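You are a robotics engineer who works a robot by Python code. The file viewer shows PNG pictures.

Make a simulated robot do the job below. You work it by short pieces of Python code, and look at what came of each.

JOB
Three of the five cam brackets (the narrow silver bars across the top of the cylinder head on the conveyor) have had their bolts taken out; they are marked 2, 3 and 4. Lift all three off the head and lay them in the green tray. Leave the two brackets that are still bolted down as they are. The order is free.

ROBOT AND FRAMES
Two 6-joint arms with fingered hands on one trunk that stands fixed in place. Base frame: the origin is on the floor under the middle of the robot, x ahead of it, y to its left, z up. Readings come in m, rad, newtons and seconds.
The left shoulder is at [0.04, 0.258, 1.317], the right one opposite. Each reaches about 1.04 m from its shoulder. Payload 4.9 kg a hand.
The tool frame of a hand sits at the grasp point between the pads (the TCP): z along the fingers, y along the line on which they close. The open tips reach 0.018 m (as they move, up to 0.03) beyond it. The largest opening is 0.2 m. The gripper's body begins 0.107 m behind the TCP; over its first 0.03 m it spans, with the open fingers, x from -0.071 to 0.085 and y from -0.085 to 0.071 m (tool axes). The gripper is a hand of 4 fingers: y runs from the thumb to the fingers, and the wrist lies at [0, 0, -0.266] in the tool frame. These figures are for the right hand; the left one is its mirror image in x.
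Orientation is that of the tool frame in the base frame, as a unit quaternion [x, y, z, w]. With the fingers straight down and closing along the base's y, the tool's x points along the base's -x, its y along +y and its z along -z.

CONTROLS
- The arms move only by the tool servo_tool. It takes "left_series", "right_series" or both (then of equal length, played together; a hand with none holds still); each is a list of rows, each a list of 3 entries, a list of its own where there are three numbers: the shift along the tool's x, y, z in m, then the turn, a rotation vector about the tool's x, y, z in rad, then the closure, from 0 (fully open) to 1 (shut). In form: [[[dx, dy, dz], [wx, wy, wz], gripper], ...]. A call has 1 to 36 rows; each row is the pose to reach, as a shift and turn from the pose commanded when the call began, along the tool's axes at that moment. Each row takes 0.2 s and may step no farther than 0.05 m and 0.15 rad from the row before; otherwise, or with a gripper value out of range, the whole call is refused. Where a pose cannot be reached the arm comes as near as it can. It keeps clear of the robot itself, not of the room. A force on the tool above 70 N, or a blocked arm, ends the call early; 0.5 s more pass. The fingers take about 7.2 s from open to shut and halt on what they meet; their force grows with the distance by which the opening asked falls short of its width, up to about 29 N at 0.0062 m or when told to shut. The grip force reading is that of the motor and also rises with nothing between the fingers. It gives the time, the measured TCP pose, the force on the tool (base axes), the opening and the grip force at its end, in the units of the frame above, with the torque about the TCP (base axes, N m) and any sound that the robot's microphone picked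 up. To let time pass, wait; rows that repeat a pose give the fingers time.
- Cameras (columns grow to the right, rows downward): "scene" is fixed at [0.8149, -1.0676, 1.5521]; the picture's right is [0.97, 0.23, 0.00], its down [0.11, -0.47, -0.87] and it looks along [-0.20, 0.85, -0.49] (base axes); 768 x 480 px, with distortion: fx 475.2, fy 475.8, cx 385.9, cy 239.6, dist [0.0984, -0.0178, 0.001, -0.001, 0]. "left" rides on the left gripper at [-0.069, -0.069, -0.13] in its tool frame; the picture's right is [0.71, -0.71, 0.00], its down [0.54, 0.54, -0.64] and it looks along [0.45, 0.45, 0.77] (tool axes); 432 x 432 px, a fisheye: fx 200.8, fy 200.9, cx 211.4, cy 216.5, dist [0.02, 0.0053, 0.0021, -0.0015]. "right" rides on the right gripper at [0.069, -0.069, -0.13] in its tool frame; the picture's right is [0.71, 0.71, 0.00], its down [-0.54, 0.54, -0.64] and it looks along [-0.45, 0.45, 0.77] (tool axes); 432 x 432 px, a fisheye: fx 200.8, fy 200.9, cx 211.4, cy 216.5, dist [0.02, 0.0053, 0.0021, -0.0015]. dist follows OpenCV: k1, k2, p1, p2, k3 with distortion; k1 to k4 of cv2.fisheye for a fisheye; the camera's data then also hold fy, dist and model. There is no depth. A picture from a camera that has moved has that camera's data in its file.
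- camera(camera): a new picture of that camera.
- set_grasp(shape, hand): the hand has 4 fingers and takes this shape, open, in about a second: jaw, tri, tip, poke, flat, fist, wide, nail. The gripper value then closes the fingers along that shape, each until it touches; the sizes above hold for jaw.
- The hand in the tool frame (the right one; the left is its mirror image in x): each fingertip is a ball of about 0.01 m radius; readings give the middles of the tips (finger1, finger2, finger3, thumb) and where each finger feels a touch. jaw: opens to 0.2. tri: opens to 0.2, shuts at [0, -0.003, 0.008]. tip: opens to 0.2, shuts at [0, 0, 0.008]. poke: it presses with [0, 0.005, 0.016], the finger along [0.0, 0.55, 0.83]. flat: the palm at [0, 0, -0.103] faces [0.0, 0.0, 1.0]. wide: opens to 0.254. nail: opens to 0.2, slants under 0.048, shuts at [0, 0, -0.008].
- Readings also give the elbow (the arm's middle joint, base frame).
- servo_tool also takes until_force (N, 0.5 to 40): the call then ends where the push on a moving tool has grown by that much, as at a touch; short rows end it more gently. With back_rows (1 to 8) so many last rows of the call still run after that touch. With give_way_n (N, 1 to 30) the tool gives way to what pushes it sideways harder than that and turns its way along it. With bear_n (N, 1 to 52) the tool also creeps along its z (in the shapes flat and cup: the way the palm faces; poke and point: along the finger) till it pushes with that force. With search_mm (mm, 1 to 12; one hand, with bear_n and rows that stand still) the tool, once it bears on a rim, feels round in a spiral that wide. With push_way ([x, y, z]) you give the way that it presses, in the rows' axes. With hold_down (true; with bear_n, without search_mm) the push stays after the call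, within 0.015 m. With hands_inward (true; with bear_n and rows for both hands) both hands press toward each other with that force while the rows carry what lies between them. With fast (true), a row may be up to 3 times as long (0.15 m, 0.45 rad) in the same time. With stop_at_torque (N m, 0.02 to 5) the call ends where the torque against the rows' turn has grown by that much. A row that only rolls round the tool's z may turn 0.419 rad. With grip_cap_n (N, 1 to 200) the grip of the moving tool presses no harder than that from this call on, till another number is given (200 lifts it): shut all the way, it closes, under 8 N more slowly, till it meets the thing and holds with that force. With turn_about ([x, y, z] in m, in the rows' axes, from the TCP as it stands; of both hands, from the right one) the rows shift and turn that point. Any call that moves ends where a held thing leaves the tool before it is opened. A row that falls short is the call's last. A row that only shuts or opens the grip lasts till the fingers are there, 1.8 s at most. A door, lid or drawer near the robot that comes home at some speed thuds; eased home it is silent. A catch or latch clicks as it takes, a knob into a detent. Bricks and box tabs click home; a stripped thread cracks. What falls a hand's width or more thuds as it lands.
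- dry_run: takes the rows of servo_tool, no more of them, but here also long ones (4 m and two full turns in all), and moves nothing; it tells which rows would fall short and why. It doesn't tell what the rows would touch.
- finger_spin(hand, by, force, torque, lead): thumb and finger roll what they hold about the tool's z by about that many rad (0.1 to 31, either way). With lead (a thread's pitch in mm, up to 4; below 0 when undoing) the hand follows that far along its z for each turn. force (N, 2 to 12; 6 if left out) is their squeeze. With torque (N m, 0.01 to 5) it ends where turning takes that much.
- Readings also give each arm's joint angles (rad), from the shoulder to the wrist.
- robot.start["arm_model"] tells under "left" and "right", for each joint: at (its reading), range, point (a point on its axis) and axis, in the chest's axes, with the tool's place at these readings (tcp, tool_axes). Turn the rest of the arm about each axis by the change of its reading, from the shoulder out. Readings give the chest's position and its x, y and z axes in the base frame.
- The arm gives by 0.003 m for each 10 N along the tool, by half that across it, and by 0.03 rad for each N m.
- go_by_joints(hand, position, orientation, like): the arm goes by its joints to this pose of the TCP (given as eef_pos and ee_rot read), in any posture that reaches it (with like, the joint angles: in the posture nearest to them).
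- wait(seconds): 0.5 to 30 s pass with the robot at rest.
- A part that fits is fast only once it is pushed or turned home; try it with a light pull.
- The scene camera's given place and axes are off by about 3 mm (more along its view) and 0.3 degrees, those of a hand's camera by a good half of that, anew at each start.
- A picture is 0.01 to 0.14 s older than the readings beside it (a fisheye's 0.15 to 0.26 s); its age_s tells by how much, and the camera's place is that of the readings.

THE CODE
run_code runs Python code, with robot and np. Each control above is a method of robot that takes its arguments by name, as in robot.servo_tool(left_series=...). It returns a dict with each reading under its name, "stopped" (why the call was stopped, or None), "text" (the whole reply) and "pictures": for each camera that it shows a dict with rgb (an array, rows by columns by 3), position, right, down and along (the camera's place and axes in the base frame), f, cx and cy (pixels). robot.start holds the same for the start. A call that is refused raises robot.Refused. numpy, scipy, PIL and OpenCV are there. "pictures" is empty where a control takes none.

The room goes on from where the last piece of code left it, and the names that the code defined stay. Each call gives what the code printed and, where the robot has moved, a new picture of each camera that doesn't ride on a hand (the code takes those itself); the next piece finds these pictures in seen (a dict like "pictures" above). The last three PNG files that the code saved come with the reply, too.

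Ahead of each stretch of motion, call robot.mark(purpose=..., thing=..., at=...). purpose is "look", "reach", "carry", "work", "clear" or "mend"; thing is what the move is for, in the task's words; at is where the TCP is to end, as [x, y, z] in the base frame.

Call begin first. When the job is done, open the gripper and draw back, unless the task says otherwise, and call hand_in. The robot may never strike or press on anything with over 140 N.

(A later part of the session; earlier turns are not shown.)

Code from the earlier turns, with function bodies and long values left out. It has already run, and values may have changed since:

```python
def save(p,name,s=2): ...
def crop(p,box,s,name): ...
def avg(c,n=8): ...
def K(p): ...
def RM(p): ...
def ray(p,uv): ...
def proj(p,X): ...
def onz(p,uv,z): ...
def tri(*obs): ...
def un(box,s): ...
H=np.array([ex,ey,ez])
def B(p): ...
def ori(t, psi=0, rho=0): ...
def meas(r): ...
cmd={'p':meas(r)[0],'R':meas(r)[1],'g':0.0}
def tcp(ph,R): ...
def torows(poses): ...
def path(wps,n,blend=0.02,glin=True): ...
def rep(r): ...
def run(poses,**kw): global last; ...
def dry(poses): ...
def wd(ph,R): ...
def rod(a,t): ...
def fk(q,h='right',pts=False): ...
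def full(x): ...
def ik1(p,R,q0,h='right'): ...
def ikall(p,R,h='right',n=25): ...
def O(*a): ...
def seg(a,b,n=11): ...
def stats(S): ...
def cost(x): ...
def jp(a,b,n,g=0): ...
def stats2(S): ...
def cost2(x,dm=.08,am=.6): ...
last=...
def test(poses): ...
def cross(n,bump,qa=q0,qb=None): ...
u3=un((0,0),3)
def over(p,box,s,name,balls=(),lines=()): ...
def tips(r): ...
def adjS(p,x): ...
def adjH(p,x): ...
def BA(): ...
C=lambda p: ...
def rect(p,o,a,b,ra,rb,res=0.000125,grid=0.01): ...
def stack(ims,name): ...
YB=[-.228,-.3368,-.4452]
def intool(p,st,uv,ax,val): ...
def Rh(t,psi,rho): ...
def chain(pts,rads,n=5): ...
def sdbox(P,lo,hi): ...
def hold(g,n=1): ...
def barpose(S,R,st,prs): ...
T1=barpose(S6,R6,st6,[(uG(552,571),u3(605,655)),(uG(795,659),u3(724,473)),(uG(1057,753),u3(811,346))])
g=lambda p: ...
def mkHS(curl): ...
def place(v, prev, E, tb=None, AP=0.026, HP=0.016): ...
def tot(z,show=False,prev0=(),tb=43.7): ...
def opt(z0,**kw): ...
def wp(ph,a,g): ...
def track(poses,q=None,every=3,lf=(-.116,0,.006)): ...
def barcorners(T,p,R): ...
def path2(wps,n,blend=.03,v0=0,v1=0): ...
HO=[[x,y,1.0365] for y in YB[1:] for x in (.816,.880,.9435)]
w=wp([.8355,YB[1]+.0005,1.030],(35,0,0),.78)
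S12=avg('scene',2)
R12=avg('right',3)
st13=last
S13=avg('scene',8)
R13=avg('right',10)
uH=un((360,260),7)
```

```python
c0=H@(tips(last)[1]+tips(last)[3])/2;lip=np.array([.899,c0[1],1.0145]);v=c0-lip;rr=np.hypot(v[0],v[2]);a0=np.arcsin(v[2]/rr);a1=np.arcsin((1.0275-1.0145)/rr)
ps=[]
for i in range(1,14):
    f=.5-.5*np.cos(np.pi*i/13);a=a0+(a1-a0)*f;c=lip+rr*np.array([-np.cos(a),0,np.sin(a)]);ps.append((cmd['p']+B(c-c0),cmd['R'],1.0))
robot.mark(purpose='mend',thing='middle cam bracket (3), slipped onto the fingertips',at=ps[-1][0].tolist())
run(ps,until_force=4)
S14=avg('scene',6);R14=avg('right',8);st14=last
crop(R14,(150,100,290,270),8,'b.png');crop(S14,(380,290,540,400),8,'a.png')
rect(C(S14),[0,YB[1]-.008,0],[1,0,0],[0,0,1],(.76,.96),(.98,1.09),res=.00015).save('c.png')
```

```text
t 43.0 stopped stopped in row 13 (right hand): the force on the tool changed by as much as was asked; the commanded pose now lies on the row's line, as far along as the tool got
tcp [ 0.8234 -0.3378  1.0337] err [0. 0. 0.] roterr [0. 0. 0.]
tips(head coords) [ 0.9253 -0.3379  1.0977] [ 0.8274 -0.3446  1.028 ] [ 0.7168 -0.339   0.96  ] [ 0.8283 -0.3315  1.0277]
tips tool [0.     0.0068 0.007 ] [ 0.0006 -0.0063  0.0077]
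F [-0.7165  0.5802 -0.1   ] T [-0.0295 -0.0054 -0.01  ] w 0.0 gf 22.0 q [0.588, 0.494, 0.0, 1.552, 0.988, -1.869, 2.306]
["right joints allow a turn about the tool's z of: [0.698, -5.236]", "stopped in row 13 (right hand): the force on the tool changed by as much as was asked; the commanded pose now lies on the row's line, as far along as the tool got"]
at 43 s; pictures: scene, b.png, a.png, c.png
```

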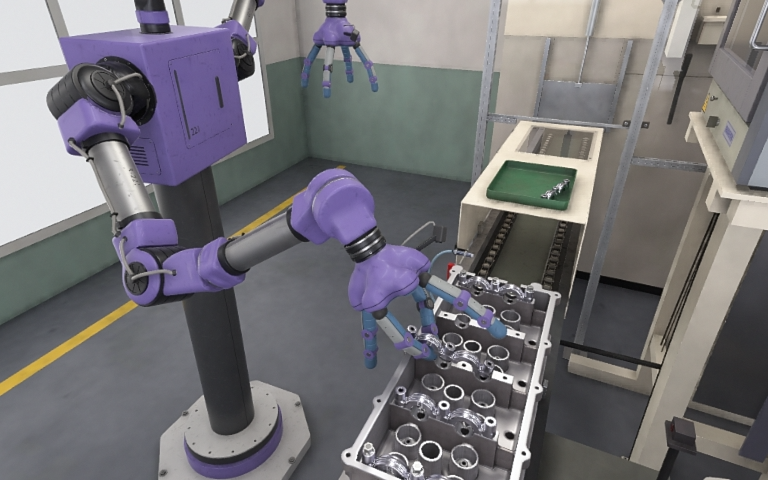

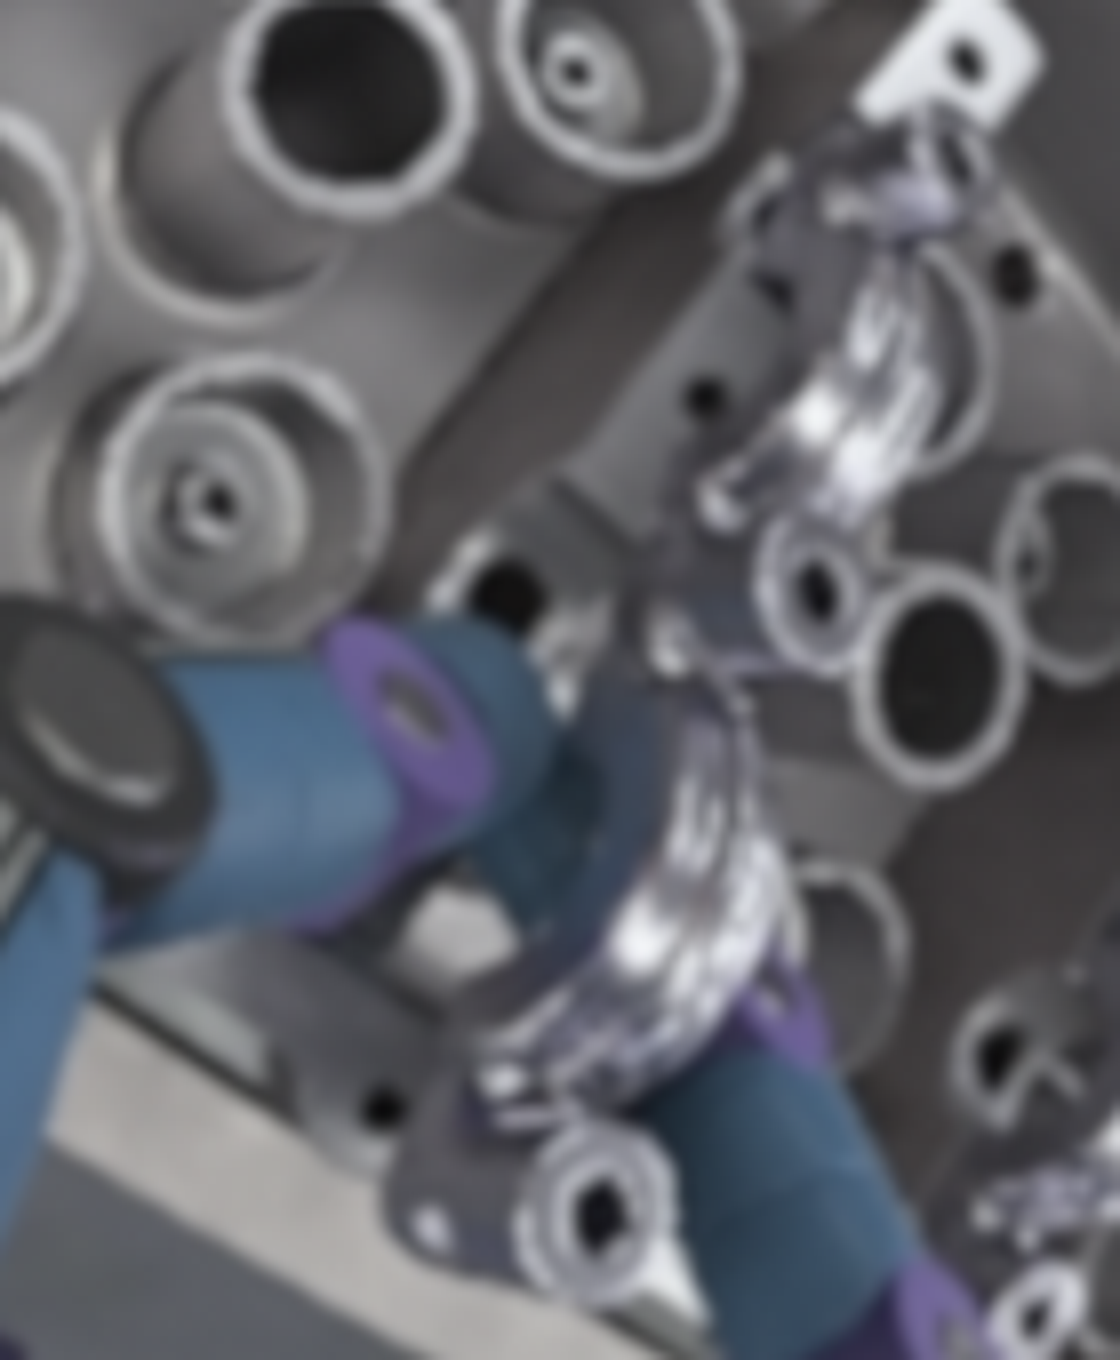

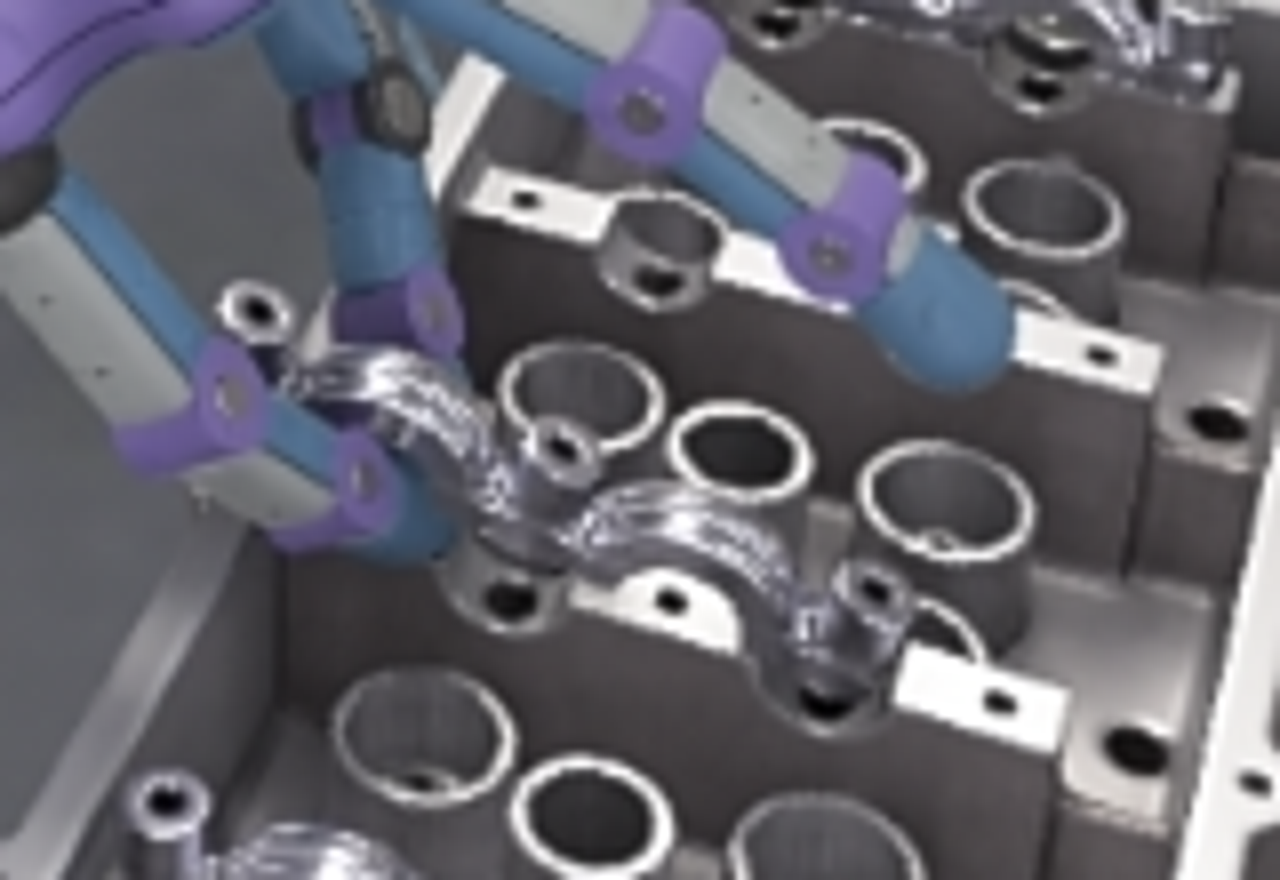

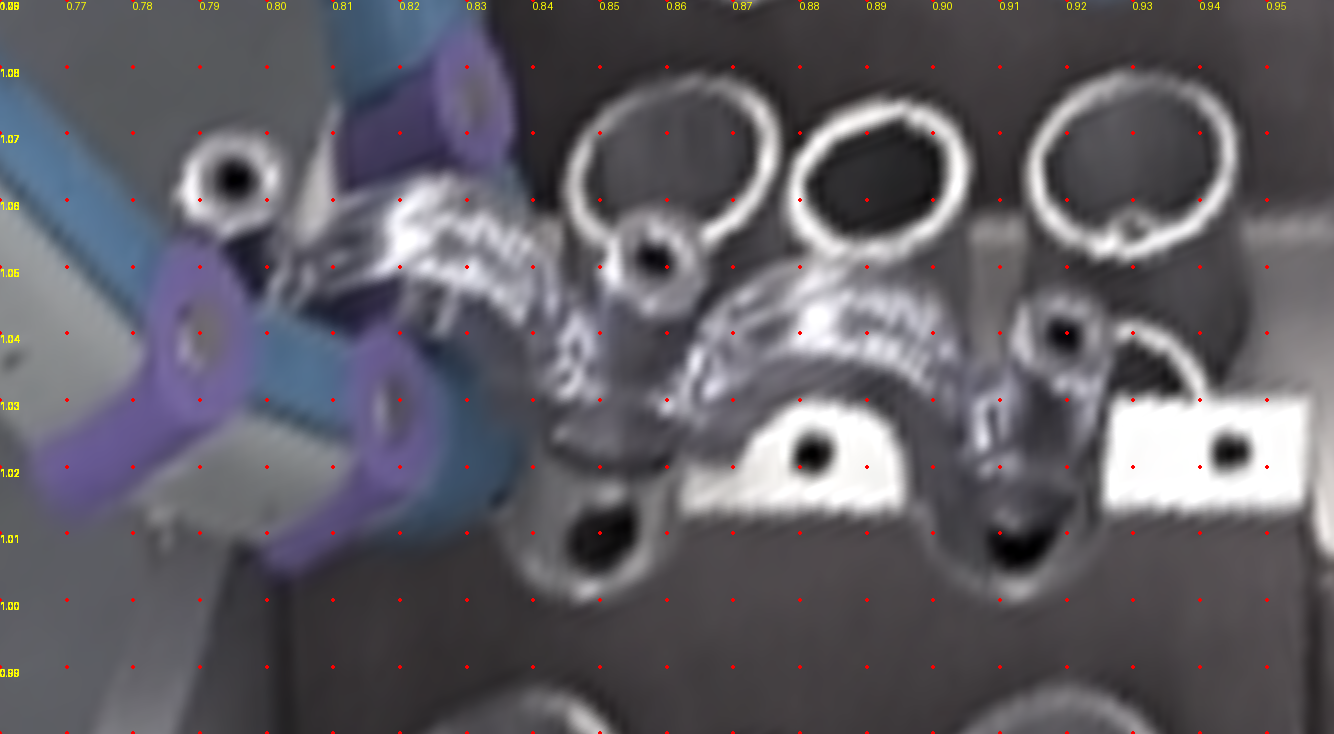

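```python
uI=un((380,290),8);uJ=un((150,100),8)
T2=barpose(S14,R14,st14,[(uI(257,311),uJ(600,1213)),(uI(561,447),uJ(817,595)),(uI(873,590),uJ(958,160))])
```

```text
[0.0001, 0.0001, 0.0002]
holes [[ 0.7974 -0.3514  1.0688]
 [ 0.8576 -0.3439  1.0507]
 [ 0.9182 -0.3366  1.0323]] len 0.1271018194927586 pitch -16.6739213019151 yaw 7.008043236328755
tool [[-0.0015  0.0137 -0.0437]
 [ 0.0377  0.0063  0.0055]
 [ 0.0771 -0.001   0.0551]]
at 43 s; pictures: none, as the robot has not moved
```

```python
print('tube top',H@tri((C(S14),uI(582,398)),(C(R14),uJ(245,505)))[0])
p0=cmd['p'].copy()
run([(p0+B([0,.0008*i/6,.0008*min(1,i/2)]),cmd['R'],1-.13*i/6) for i in range(1,7)])
S15=avg('scene',6);R15=avg('right',8);st15=last
crop(R15,(150,100,290,270),7,'b.png');crop(S15,(380,290,540,400),8,'a.png')
```

```text
tube top [ 0.8414 -0.2983  1.0207]
t 45.3 stopped None
tcp [ 0.8243 -0.3365  1.0364] err [0.0009 0.0005 0.0019] roterr [0.0019 0.0002 0.0006]
tips(head coords) [ 0.9366 -0.3361  1.13  ] [ 0.8289 -0.3625  1.0293] [ 0.6982 -0.3378  0.9643] [ 0.8294 -0.3135  1.0296]
tips tool [-0.0003  0.026   0.0084] [ 0.0004 -0.023   0.0085]
F [-1.0458 -0.3953 -1.1   ] T [0.0143 0.0331 0.    ] w 0.0279 gf 0.0 q [0.593, 0.492, 0.0, 1.548, 0.986, -1.871, 2.306]
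['right_touch: [-, [0.008, 0.0253, 0.0067], -, -]', "right joints allow a turn about the tool's z of: [0.698, -5.236]"]
at 45 s; pictures: scene, b.png, a.png
```

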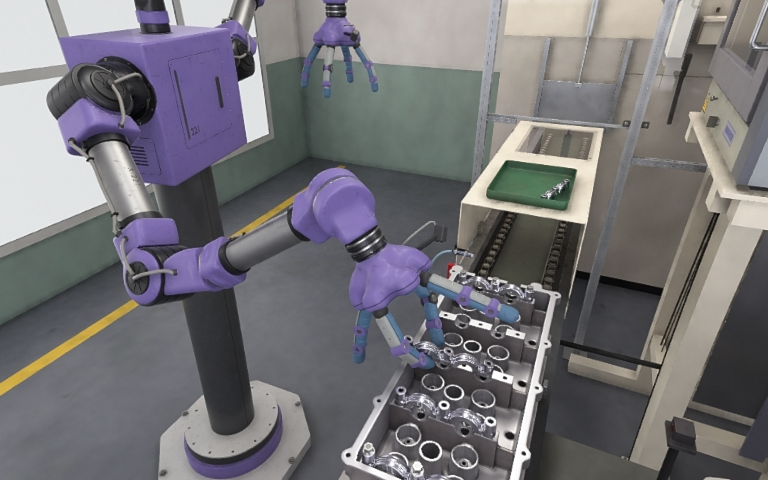

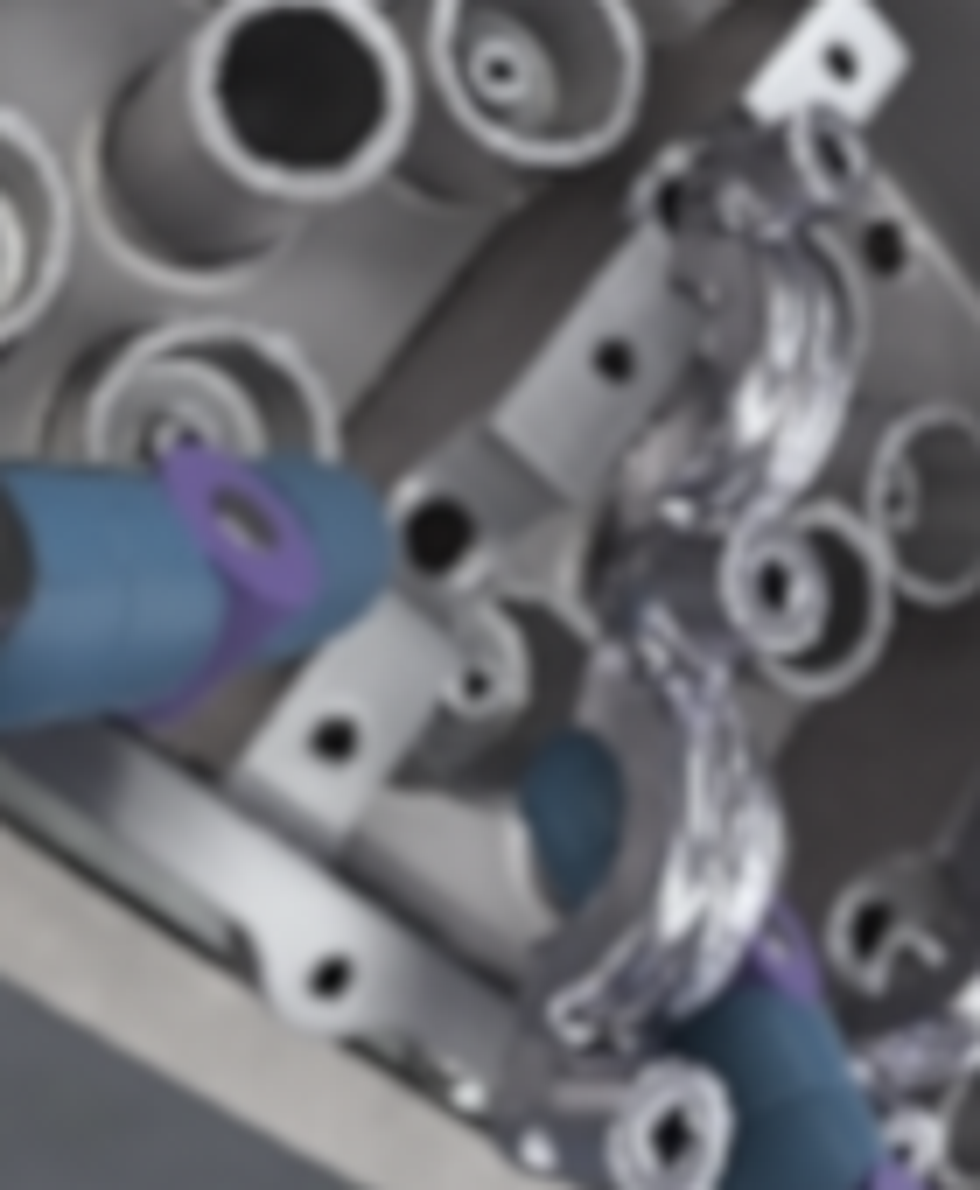

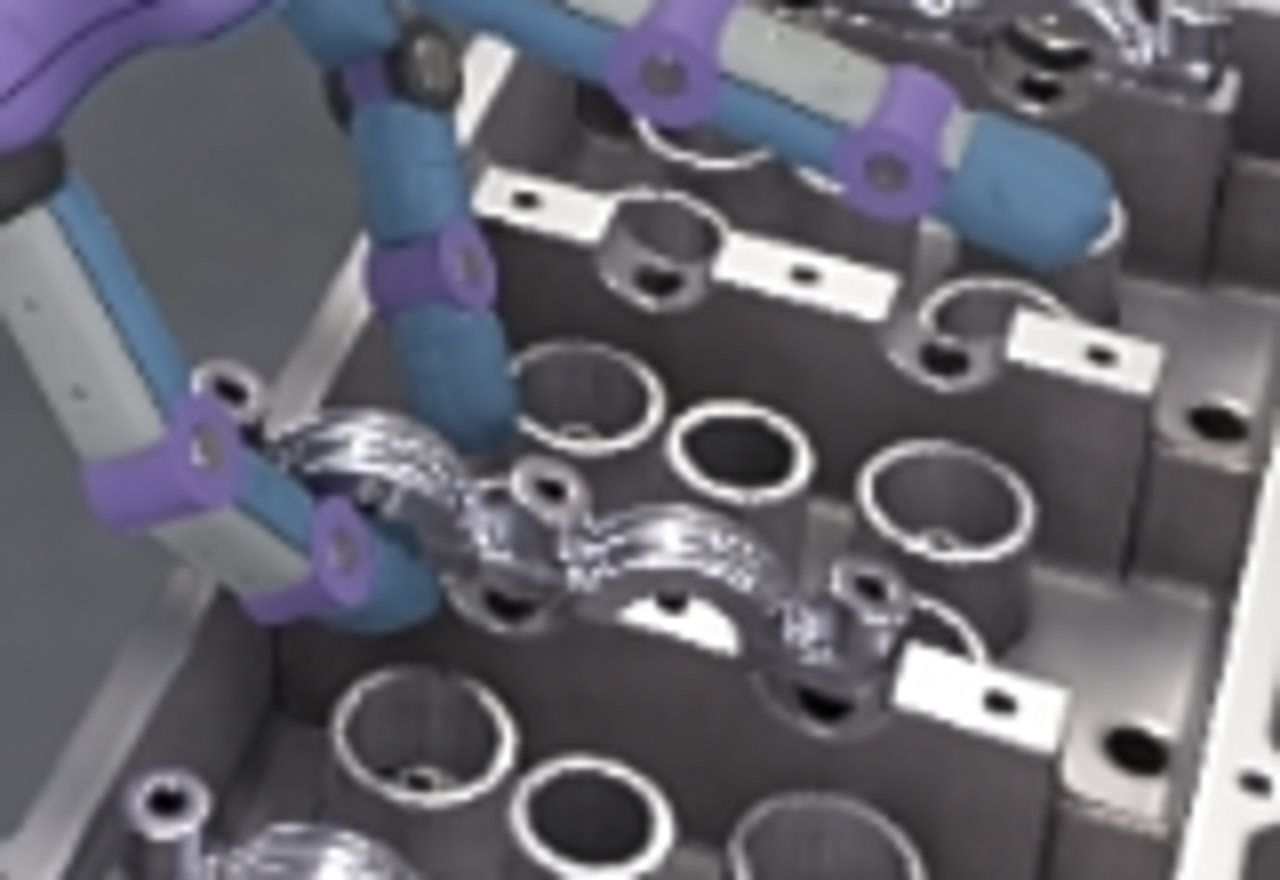

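```python
print('tube top',H@tri((C(S14),uI(582,398)),(C(R13),u3(397,430)))[0])
uK=un((150,100),7)
T2=barpose(S15,R15,st15,[(uI(228,391),uK(672,1137)),(uI(549,490),uK(773,586)),(uI(868,587),uK(831,160))])
print('f2 d',H@tri((C(S15),uI(345,548)),(C(R15),uK(790,955)))[0], H@(meas(st15)[0]+meas(st15)[1]@intool(S15,st15,uI(207,444),0,.011)))
```

```text
tube top [ 0.8394 -0.2573  0.988 ]
[0.0004, 0.0003, 0.0]
holes [[ 0.8008 -0.3747  1.0682]
 [ 0.8592 -0.356   1.0505]
 [ 0.9172 -0.3373  1.0332]] len 0.12713727996554633 pitch -15.942202587795649 yaw 17.772809597428775
tool [[-0.0014  0.0381 -0.0395]
 [ 0.0367  0.0196  0.0083]
 [ 0.0746  0.0011  0.0555]]
f2 d [ 0.8284 -0.3882  1.0517] [ 0.8072 -0.4033  1.0808]
at 45 s; pictures: none, as the robot has not moved
```

```python
TZ=np.array([0,0,.0084]);c0=H@(cmd['p']+cmd['R']@TZ);e=H@(meas(last)[0]-cmd['p'])
c1=np.array([.8275,c0[1],1.0125]);ps=[]
for i in range(1,12):
    f=.5-.5*np.cos(np.pi*i/11);R=O(35-7*f);ps.append((B(c0+(c1-c0)*f)-R@TZ,R,.87))
robot.mark(purpose='mend',thing='middle cam bracket (3), set down across the head',at=ps[-1][0].tolist())
run(ps,until_force=5)
S16=avg('scene',6);R16=avg('right',8);st16=last
crop(R16,(150,100,310,290),7,'b.png');crop(S16,(380,290,540,400),8,'a.png')
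```

```text
t 47.7 stopped None
tcp [ 0.8246 -0.3367  1.0226] err [0.0011 0.0003 0.0027] roterr [ 0.0056 -0.0037  0.0033]
tips(head coords) [ 0.9468 -0.3367  1.1029] [ 0.8278 -0.3589  1.0152] [ 0.6912 -0.3376  0.9652] [ 0.8289 -0.3136  1.0154]
tips tool [-0.0007  0.0223  0.0079] [ 0.0004 -0.023   0.0085]
F [-0.2247  0.6704  0.    ] T [ 0.0411 -0.0026 -0.03  ] w 0.0257 gf 0.2 q [0.665, 0.456, 0.0, 1.442, 1.028, -1.991, 2.328]
["right joints allow a turn about the tool's z of: [0.524, -5.236]"]
at 48 s; pictures: scene, b.png, a.png
```

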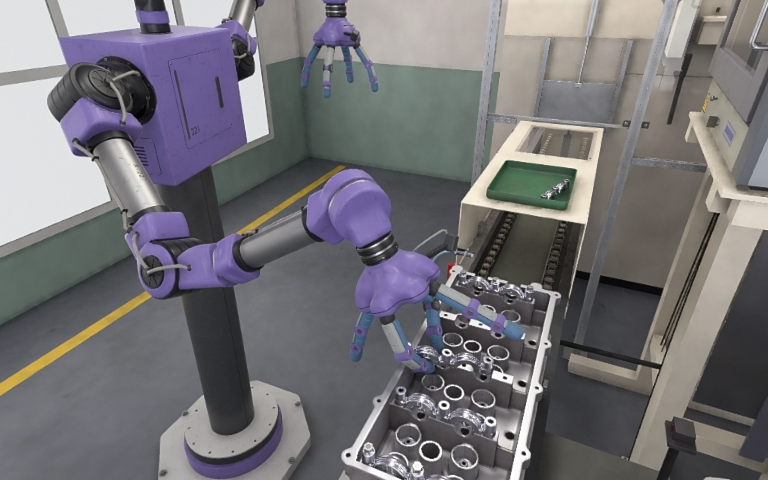

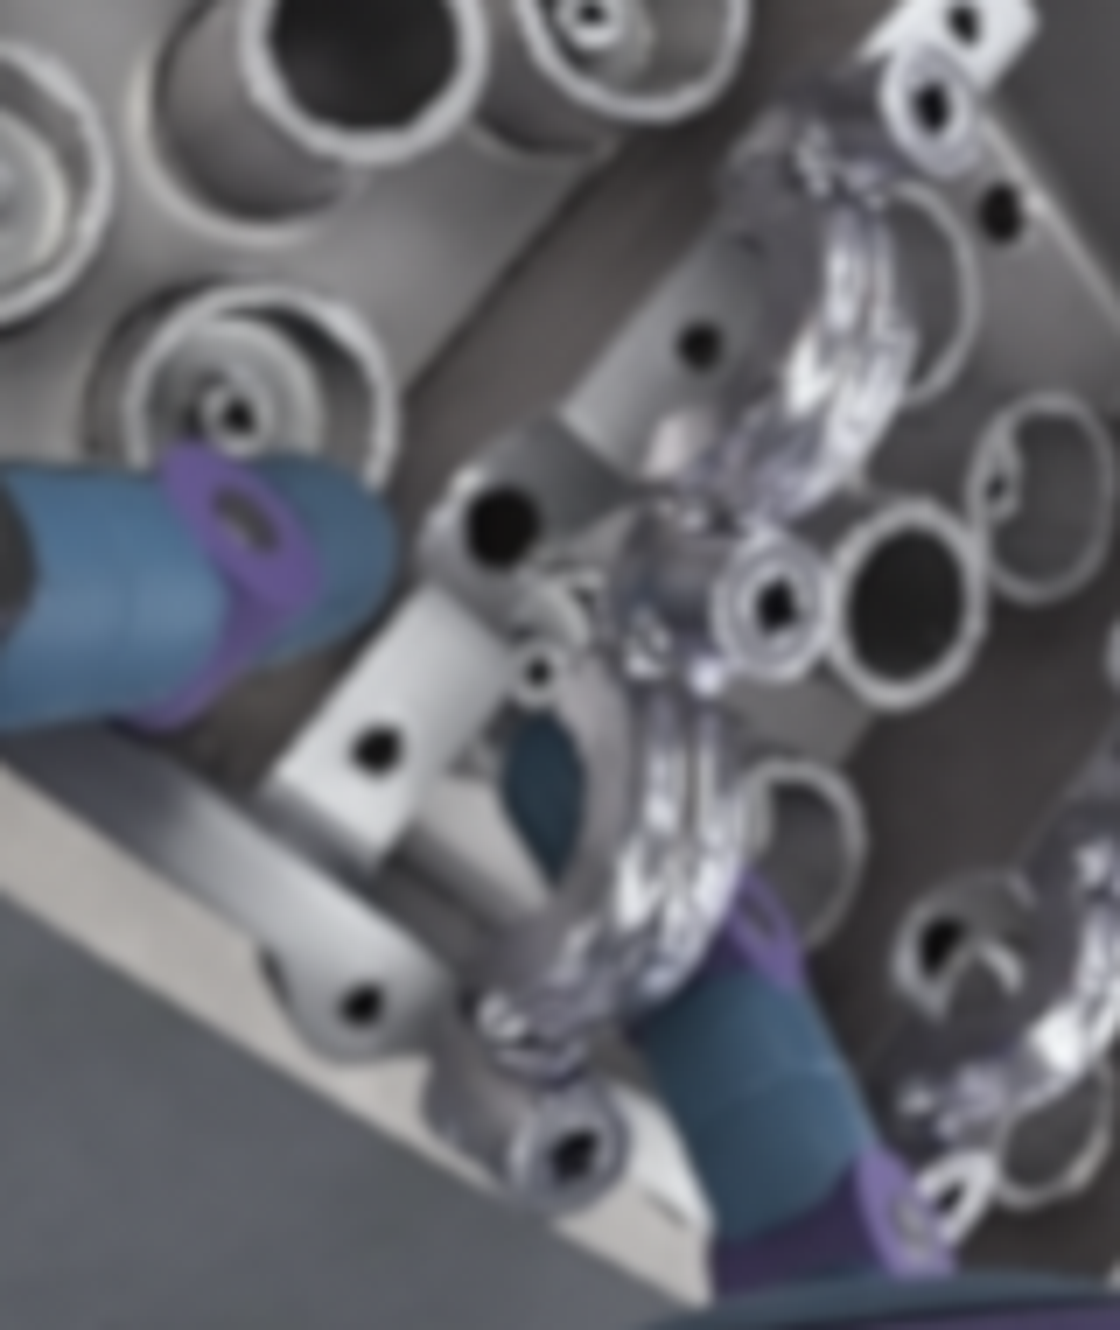

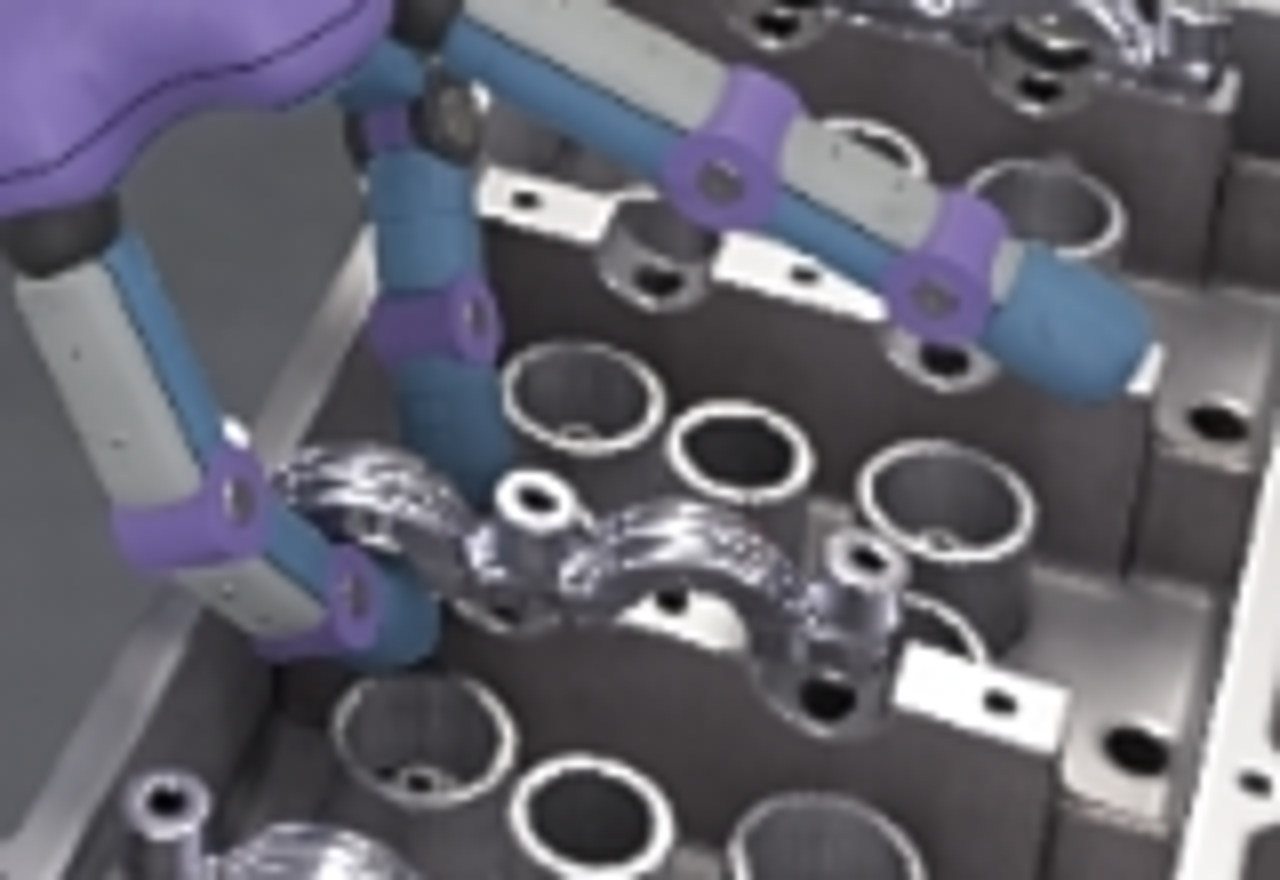

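```python
T2=barpose(S16,R16,st16,[(uI(533,498),uK(775,605)),(uI(865,559),uK(932,107))])
P_,R_=meas(st16);X=np.array([P_+R_@t for t in T2]);Xn=2*X[0]-X[1];print('near hole',H@Xn, H@onz(C(R16),uK(572,1155),Xn[2]))
```

```text
[0.0008, 0.0005]
holes [[ 0.8557 -0.3514  1.0433]
 [ 0.9157 -0.3322  1.0354]] len 0.06352681144000887 pitch -7.164941906479409 yaw 17.794061793116086
tool [[ 0.0371  0.0147 -0.0037]
 [ 0.0863 -0.0043  0.0318]]
near hole [ 0.7956 -0.3707  1.0513] [ 0.7962 -0.3703  1.0513]
at 48 s; pictures: none, as the robot has not moved
```

```python
def wq(c,a,g): R=O(*a);return (B(c)-R@TZ,R,g)
c0=H@(cmd['p']+cmd['R']@TZ);ps=[]
for i in range(1,9):
    f=max(0,(i-1)/7);g=.87-.15*min(1,i/7);ps.append(wq(c0+np.array([.002*f,-.014*f,-.001*min(1,i/2)]),(28,0,0),g))
c1=c0+[.002,-.014,-.001];G=np.array([.8125,-.3652,1.0428])
sv=dict(cmd);cmd.update(p=ps[-1][0],R=ps[-1][1],g=.72)
ps+=path([wq([c1[0]-.001,c1[1]-.005,1.0415],(28,2,0),.72),wq(G-[.0007,0,.0013],(29,17.8,0),.72)],10,blend=.004);cmd.update(sv)
for p,R,g in ps[::2]:
    h=.01+.1*(1-g);print((H@(p+R@[0,h,.0084])).round(4),(H@(p+R@[0,-h,.0084])).round(4))
robot.mark(purpose='mend',thing='middle cam bracket (3), new grip',at=ps[-1][0].tolist())
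run(ps+[ps[-1]],until_force=6)
S17=avg('scene',6);R17=avg('right',8);st17=last
crop(R17,(130,90,310,270),6,'b.png');crop(S17,(380,290,540,400),8,'a.png')
```

```text
[ 0.8275 -0.3622  1.012 ] [ 0.8275 -0.3119  1.012 ]
[ 0.8281 -0.3704  1.0115] [ 0.8281 -0.3116  1.0115]
[ 0.8286 -0.3787  1.0115] [ 0.8286 -0.3113  1.0115]
[ 0.8292 -0.387   1.0115] [ 0.8292 -0.311   1.0115]
[ 0.8295 -0.3896  1.0147] [ 0.8292 -0.3136  1.0147]
[ 0.8298 -0.393   1.0354] [ 0.8276 -0.317   1.0354]
[ 0.8281 -0.3964  1.0415] [ 0.8196 -0.3208  1.0415]
[ 0.8258 -0.3991  1.0415] [ 0.8096 -0.3248  1.0415]
[ 0.8237 -0.4011  1.0415] [ 0.8014 -0.3284  1.0415]
t 52.4 stopped None
tcp [ 0.81   -0.3674  1.0513] err [ 0.0021 -0.001   0.0025] roterr [-0.0014 -0.0027 -0.0015]
tips(head coords) [ 0.9251 -0.3305  1.1335] [ 0.8245 -0.4013  1.044 ] [ 0.6841 -0.4086  0.9918] [ 0.8014 -0.3302  1.0442]
tips tool [-0.0006  0.0367  0.0081] [-0.0007 -0.0381  0.0077]
F [-0.3393 -0.3673  0.3   ] T [-0.0179 -0.0134  0.    ] w 0.0559 gf 0.0 q [0.66, 0.621, 0.0, 1.445, 1.332, -1.993, 2.046]
["right joints allow a turn about the tool's z of: [0.873, -5.061]"]
at 52 s; pictures: scene, b.png, a.png
```

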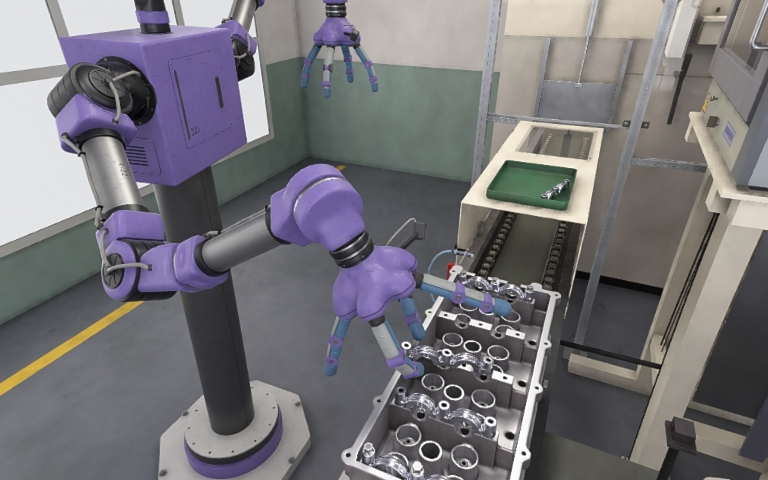

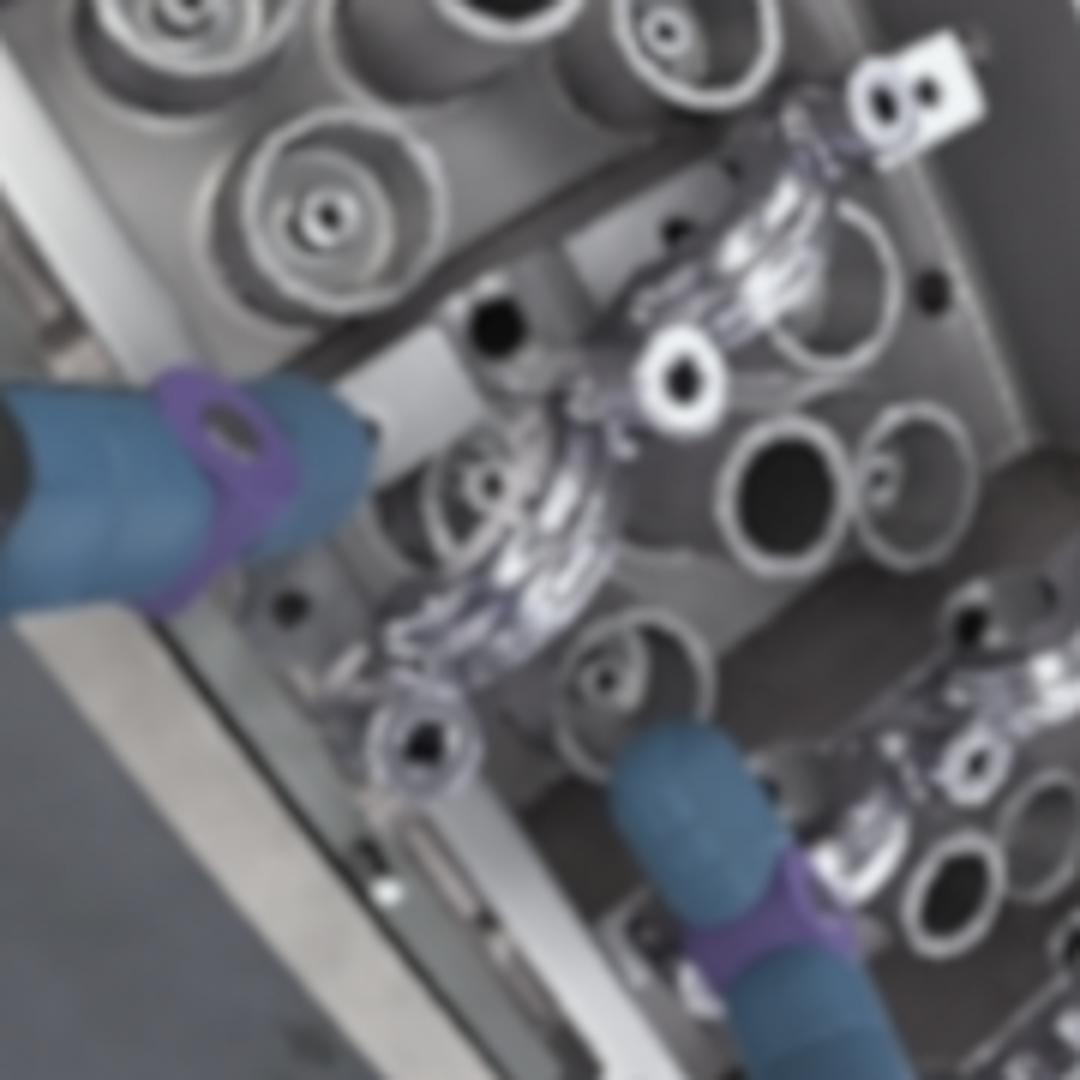

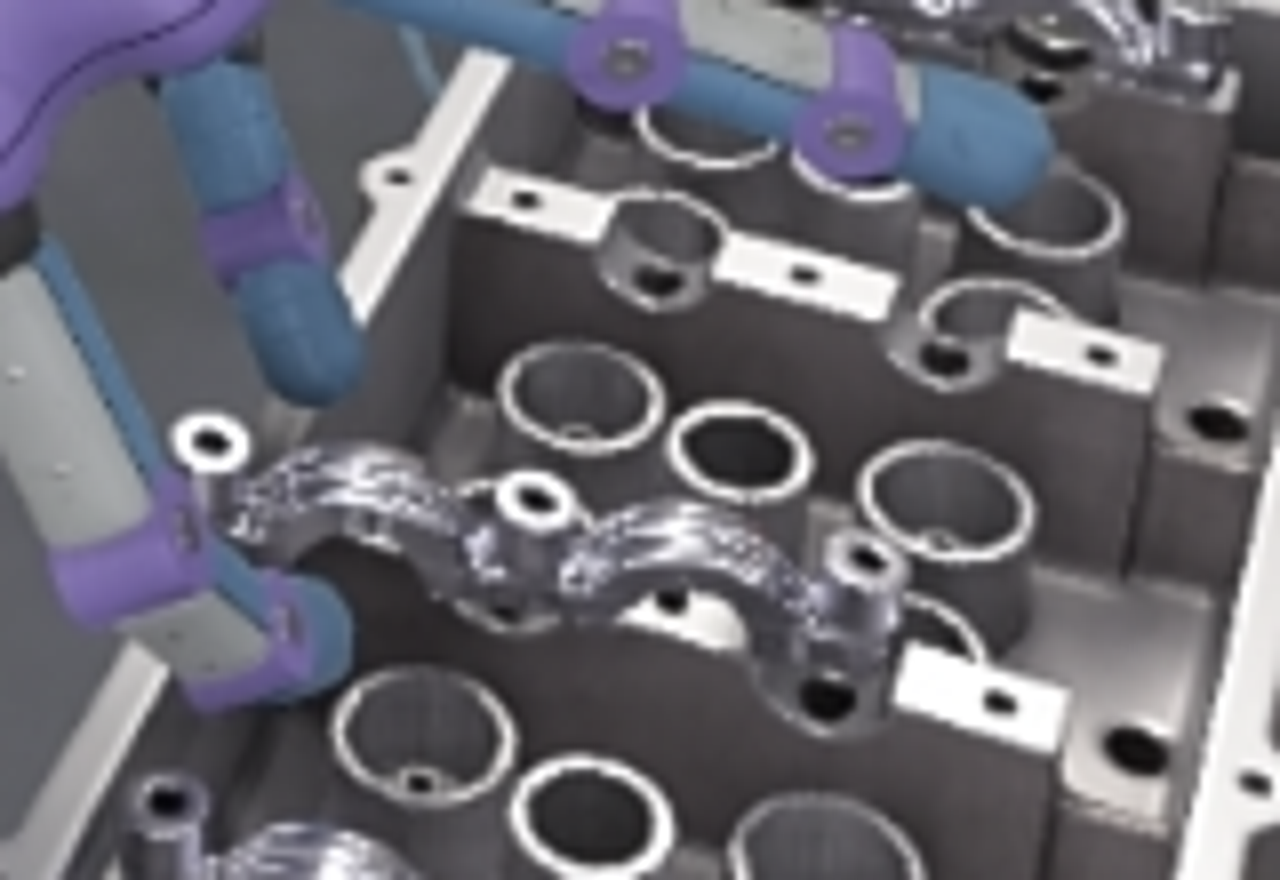

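```python
uL=un((130,90),6)
T2=barpose(S17,R17,st17,[(uI(210,442),uL(424,748)),(uI(533,498),uL(683,380)),(uI(865,559),uL(885,105))])
def onbar(T,c):
    a=T[-1]-T[0];a/=np.linalg.norm(a);n=np.array([0,-1.,0]);n-=a*(a@n);n/=np.linalg.norm(n);u=np.cross(a,n);d=np.array(c)-T[0]
    o=np.array([d@a-.032,d@n,d@u+.022]);return o,round(float(np.hypot(o[0],o[2])),4)
print('now',onbar(T2,TZ),'first grasp',onbar(T1,[0,-.002,.0035]))
uM=un((130,90),5);uN=un((360,280),6)
# failed grasp, after closing
Xf=[tri((C(S12),uN(*a)),(C(R12),uM(*b)))[0] for a,b in [((392,378),(366,666)),((624,444),(585,347)),((875,521),(756,102))]];print(np.array(Xf)@H.T)
rect(C(S17),np.array([.796,-.3705,1.0513])+.008*np.array([.306,-.952,0])+.032*np.array([.9446,.3033,-.1253])-.022*np.array([.1193,.0383,.992]),[.9446,.3033,-.1253],[.1193,.0383,.992],(-.05,.11),(-.015,.04)).save('a.png')
```

```text
[0.0002, 0.0009, 0.0012]
holes [[ 0.7955 -0.371   1.051 ]
 [ 0.8557 -0.3512  1.0435]
 [ 0.9161 -0.3319  1.036 ]] len 0.1276448680742887 pitch -6.775378937304995 yaw 17.963016674104843
tool [[-0.0132 -0.001  -0.007 ]
 [ 0.0385 -0.0016  0.0304]
 [ 0.0902 -0.0016  0.0678]]
now (array([-0.0123, -0.0011,  0.0172]), 0.0212) first grasp (array([-0.0128,  0.001 ,  0.0182]), 0.0223)
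[[ 0.8161 -0.34    1.0382]
 [ 0.8793 -0.3385  1.0381]
 [ 0.9431 -0.3375  1.0372]]
at 52 s; pictures: a.png
```

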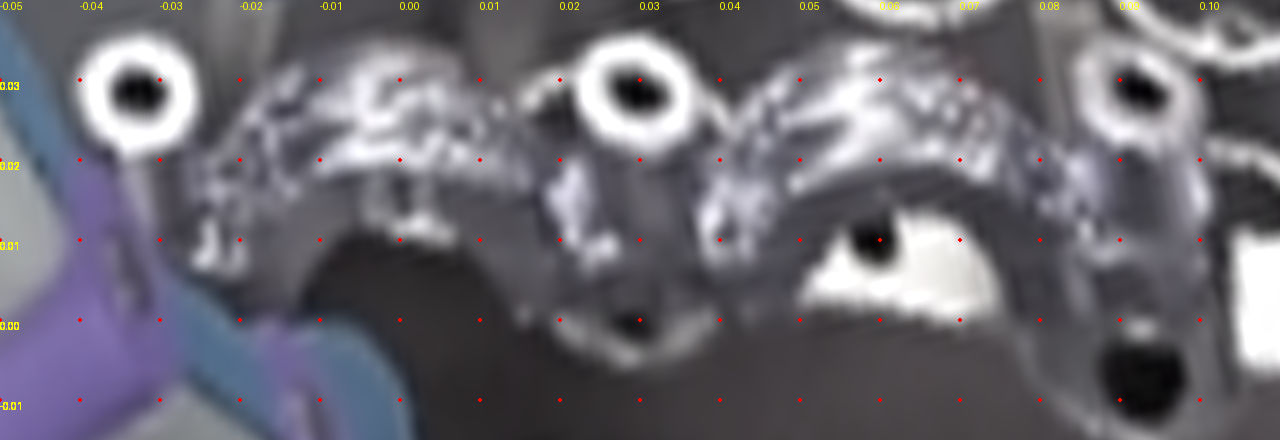

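```python
run(hold(1.0,3),grip_cap_n=12);print(last['right_fingertips'])
S18=avg('scene',6);R18=avg('right',8);st18=last
crop(R18,(130,90,310,270),6,'b.png');crop(S18,(380,290,540,400),8,'a.png')
```

```text
t 55.3 stopped None
tcp [ 0.8099 -0.3674  1.0509] err [ 0.002  -0.001   0.0021] roterr [-0.0009  0.0014  0.001 ]
tips(head coords) [ 0.9151 -0.3332  1.1094] [ 0.8184 -0.381   1.0439] [ 0.7083 -0.3998  0.9898] [ 0.81   -0.3529  1.0442]
tips tool [0.     0.0155 0.008 ] [ 0.0007 -0.0138  0.008 ]
F [ 0.2951  0.0542 -1.2   ] T [-0.0018  0.0098 -0.01  ] w 0.0127 gf 11.7 q [0.658, 0.621, 0.0, 1.445, 1.33, -1.991, 2.046]
['right_mean force: [0.12, -0.1, 0.06]', 'right_touch: [-, [0.0001, 0.0094, 0.0074], -, [0.0005, -0.0069, 0.0077]]', "right joints allow a turn about the tool's z of: [0.873, -5.061]"]
[[0.1251, -0.0003, 0.0023], [0.0, 0.0155, 0.008], [-0.1229, -0.0004, 0.0019], [0.0007, -0.0138, 0.008]]
at 55 s; pictures: scene, b.png, a.png
```

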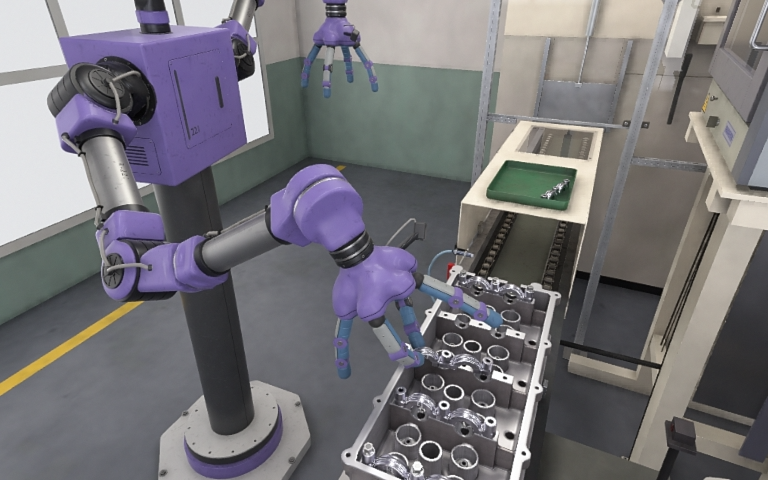

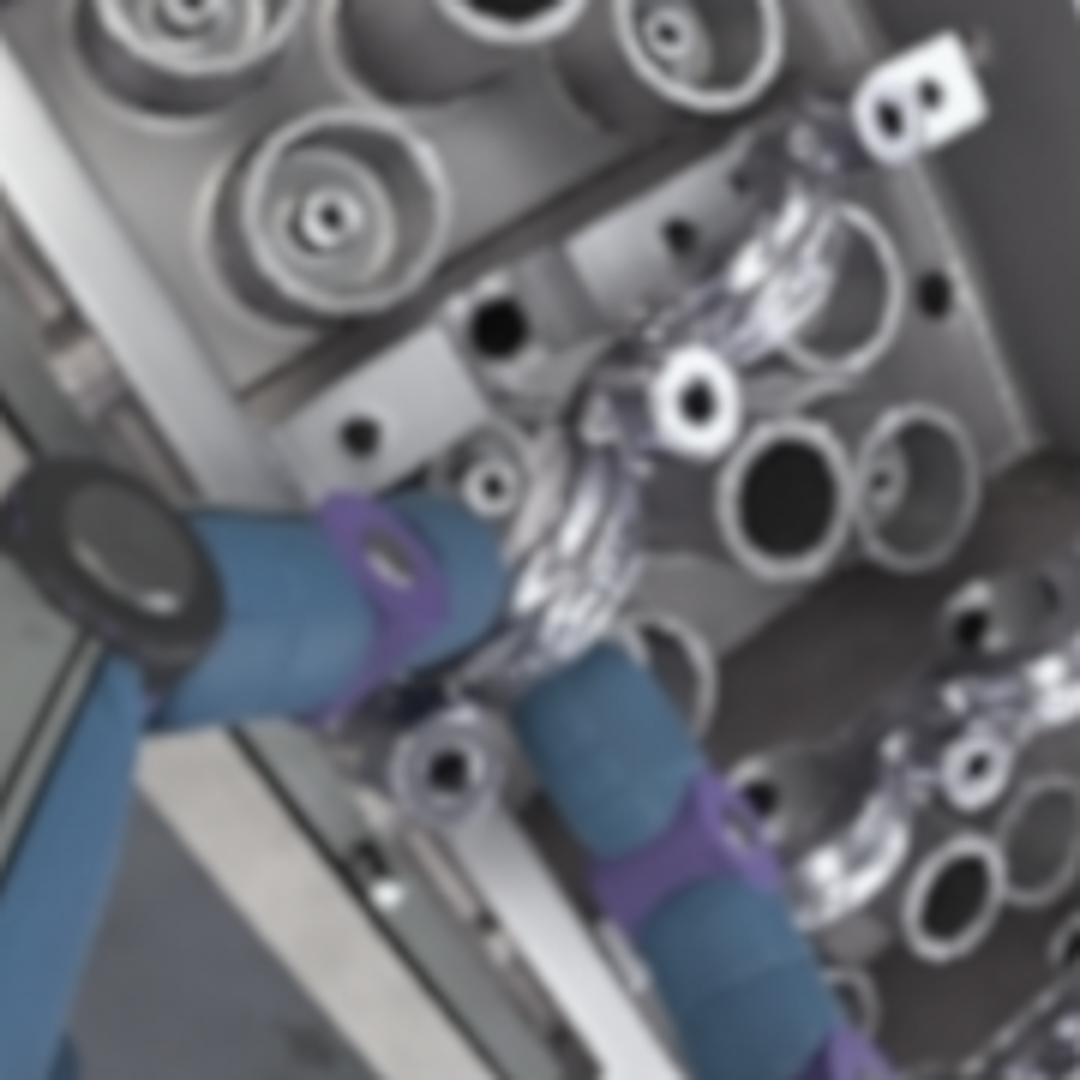

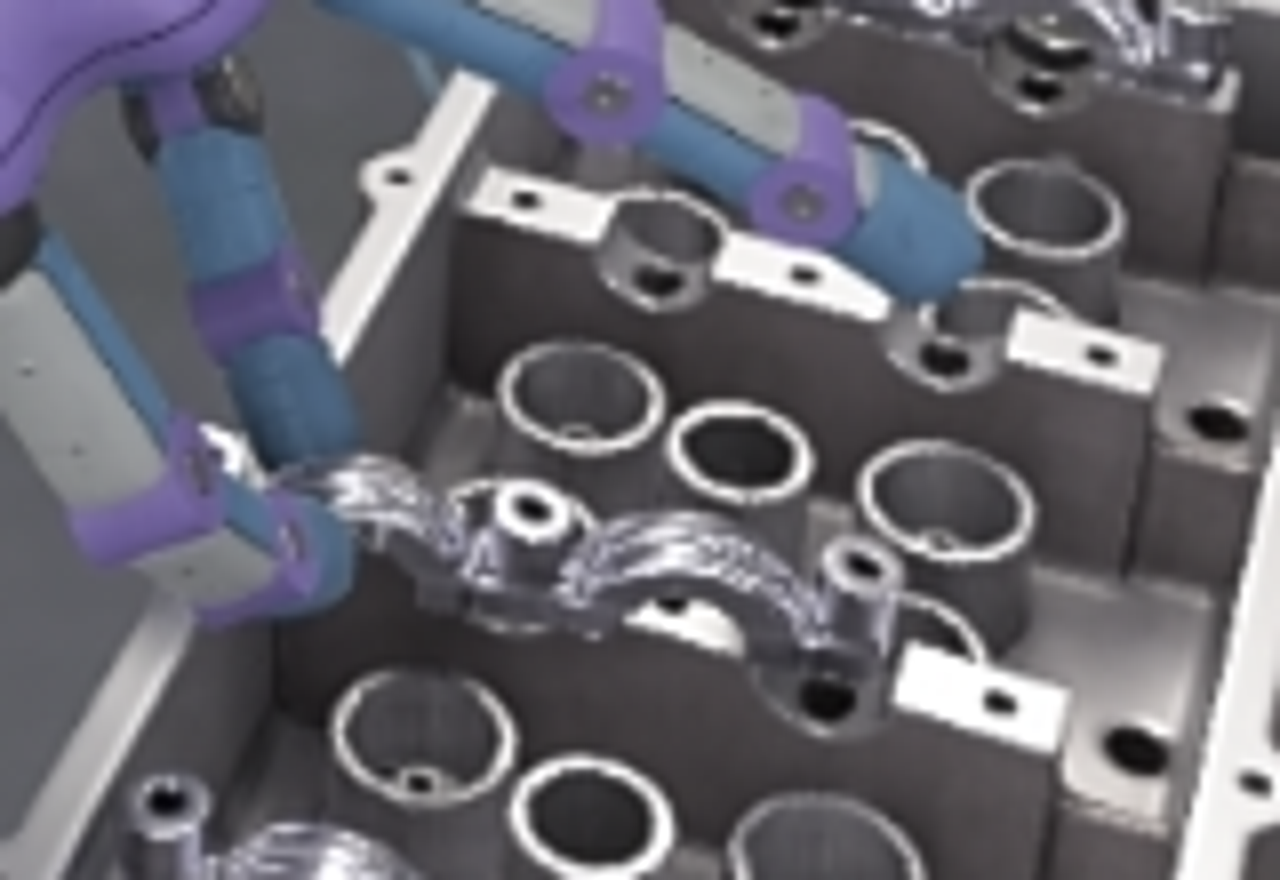

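```python
robot.mark(purpose='carry',thing='middle cam bracket (3) to the green tray',at=B([.872,.236,1.09]).tolist())
run([(cmd['p']+[0,0,d],cmd['R'],1.0) for d in (.0005,.0015,.003,.005,.008,.011,.014,.015,.015)],grip_cap_n=18)
print(last['right_fingertips'])
S19=avg('scene',6);R19=avg('right',8);st19=last
crop(R19,(130,90,310,270),6,'b.png');crop(S19,(380,290,540,400),8,'a.png')
```

```text
t 57.3 stopped None
tcp [ 0.809  -0.3673  1.0645] err [ 0.0011 -0.0009  0.0007] roterr [-0.0009  0.0014  0.001 ]
tips(head coords) [ 0.9075 -0.3358  1.1153] [ 0.8177 -0.3817  1.058 ] [ 0.7164 -0.3974  1.0043] [ 0.8076 -0.354   1.058 ]
tips tool [0.0002 0.0164 0.0076] [-0.0007 -0.0131  0.007 ]
F [ 0.4096  1.0919 -0.3   ] T [-0.0403  0.0536  0.01  ] w 0.0126 gf 17.8 q [0.682, 0.623, 0.0, 1.449, 1.353, -2.032, 2.07]
['right_touch: [-, [0.0003, 0.0085, 0.0072], -, [-0.0002, -0.0076, 0.008]]', "right joints allow a turn about the tool's z of: [0.873, -5.061]"]
[[0.1151, 0.0003, 0.0055], [0.0002, 0.0164, 0.0076], [-0.1143, 0.0002, 0.0056], [-0.0007, -0.0131, 0.007]]
at 57 s; pictures: scene, b.png, a.png
```

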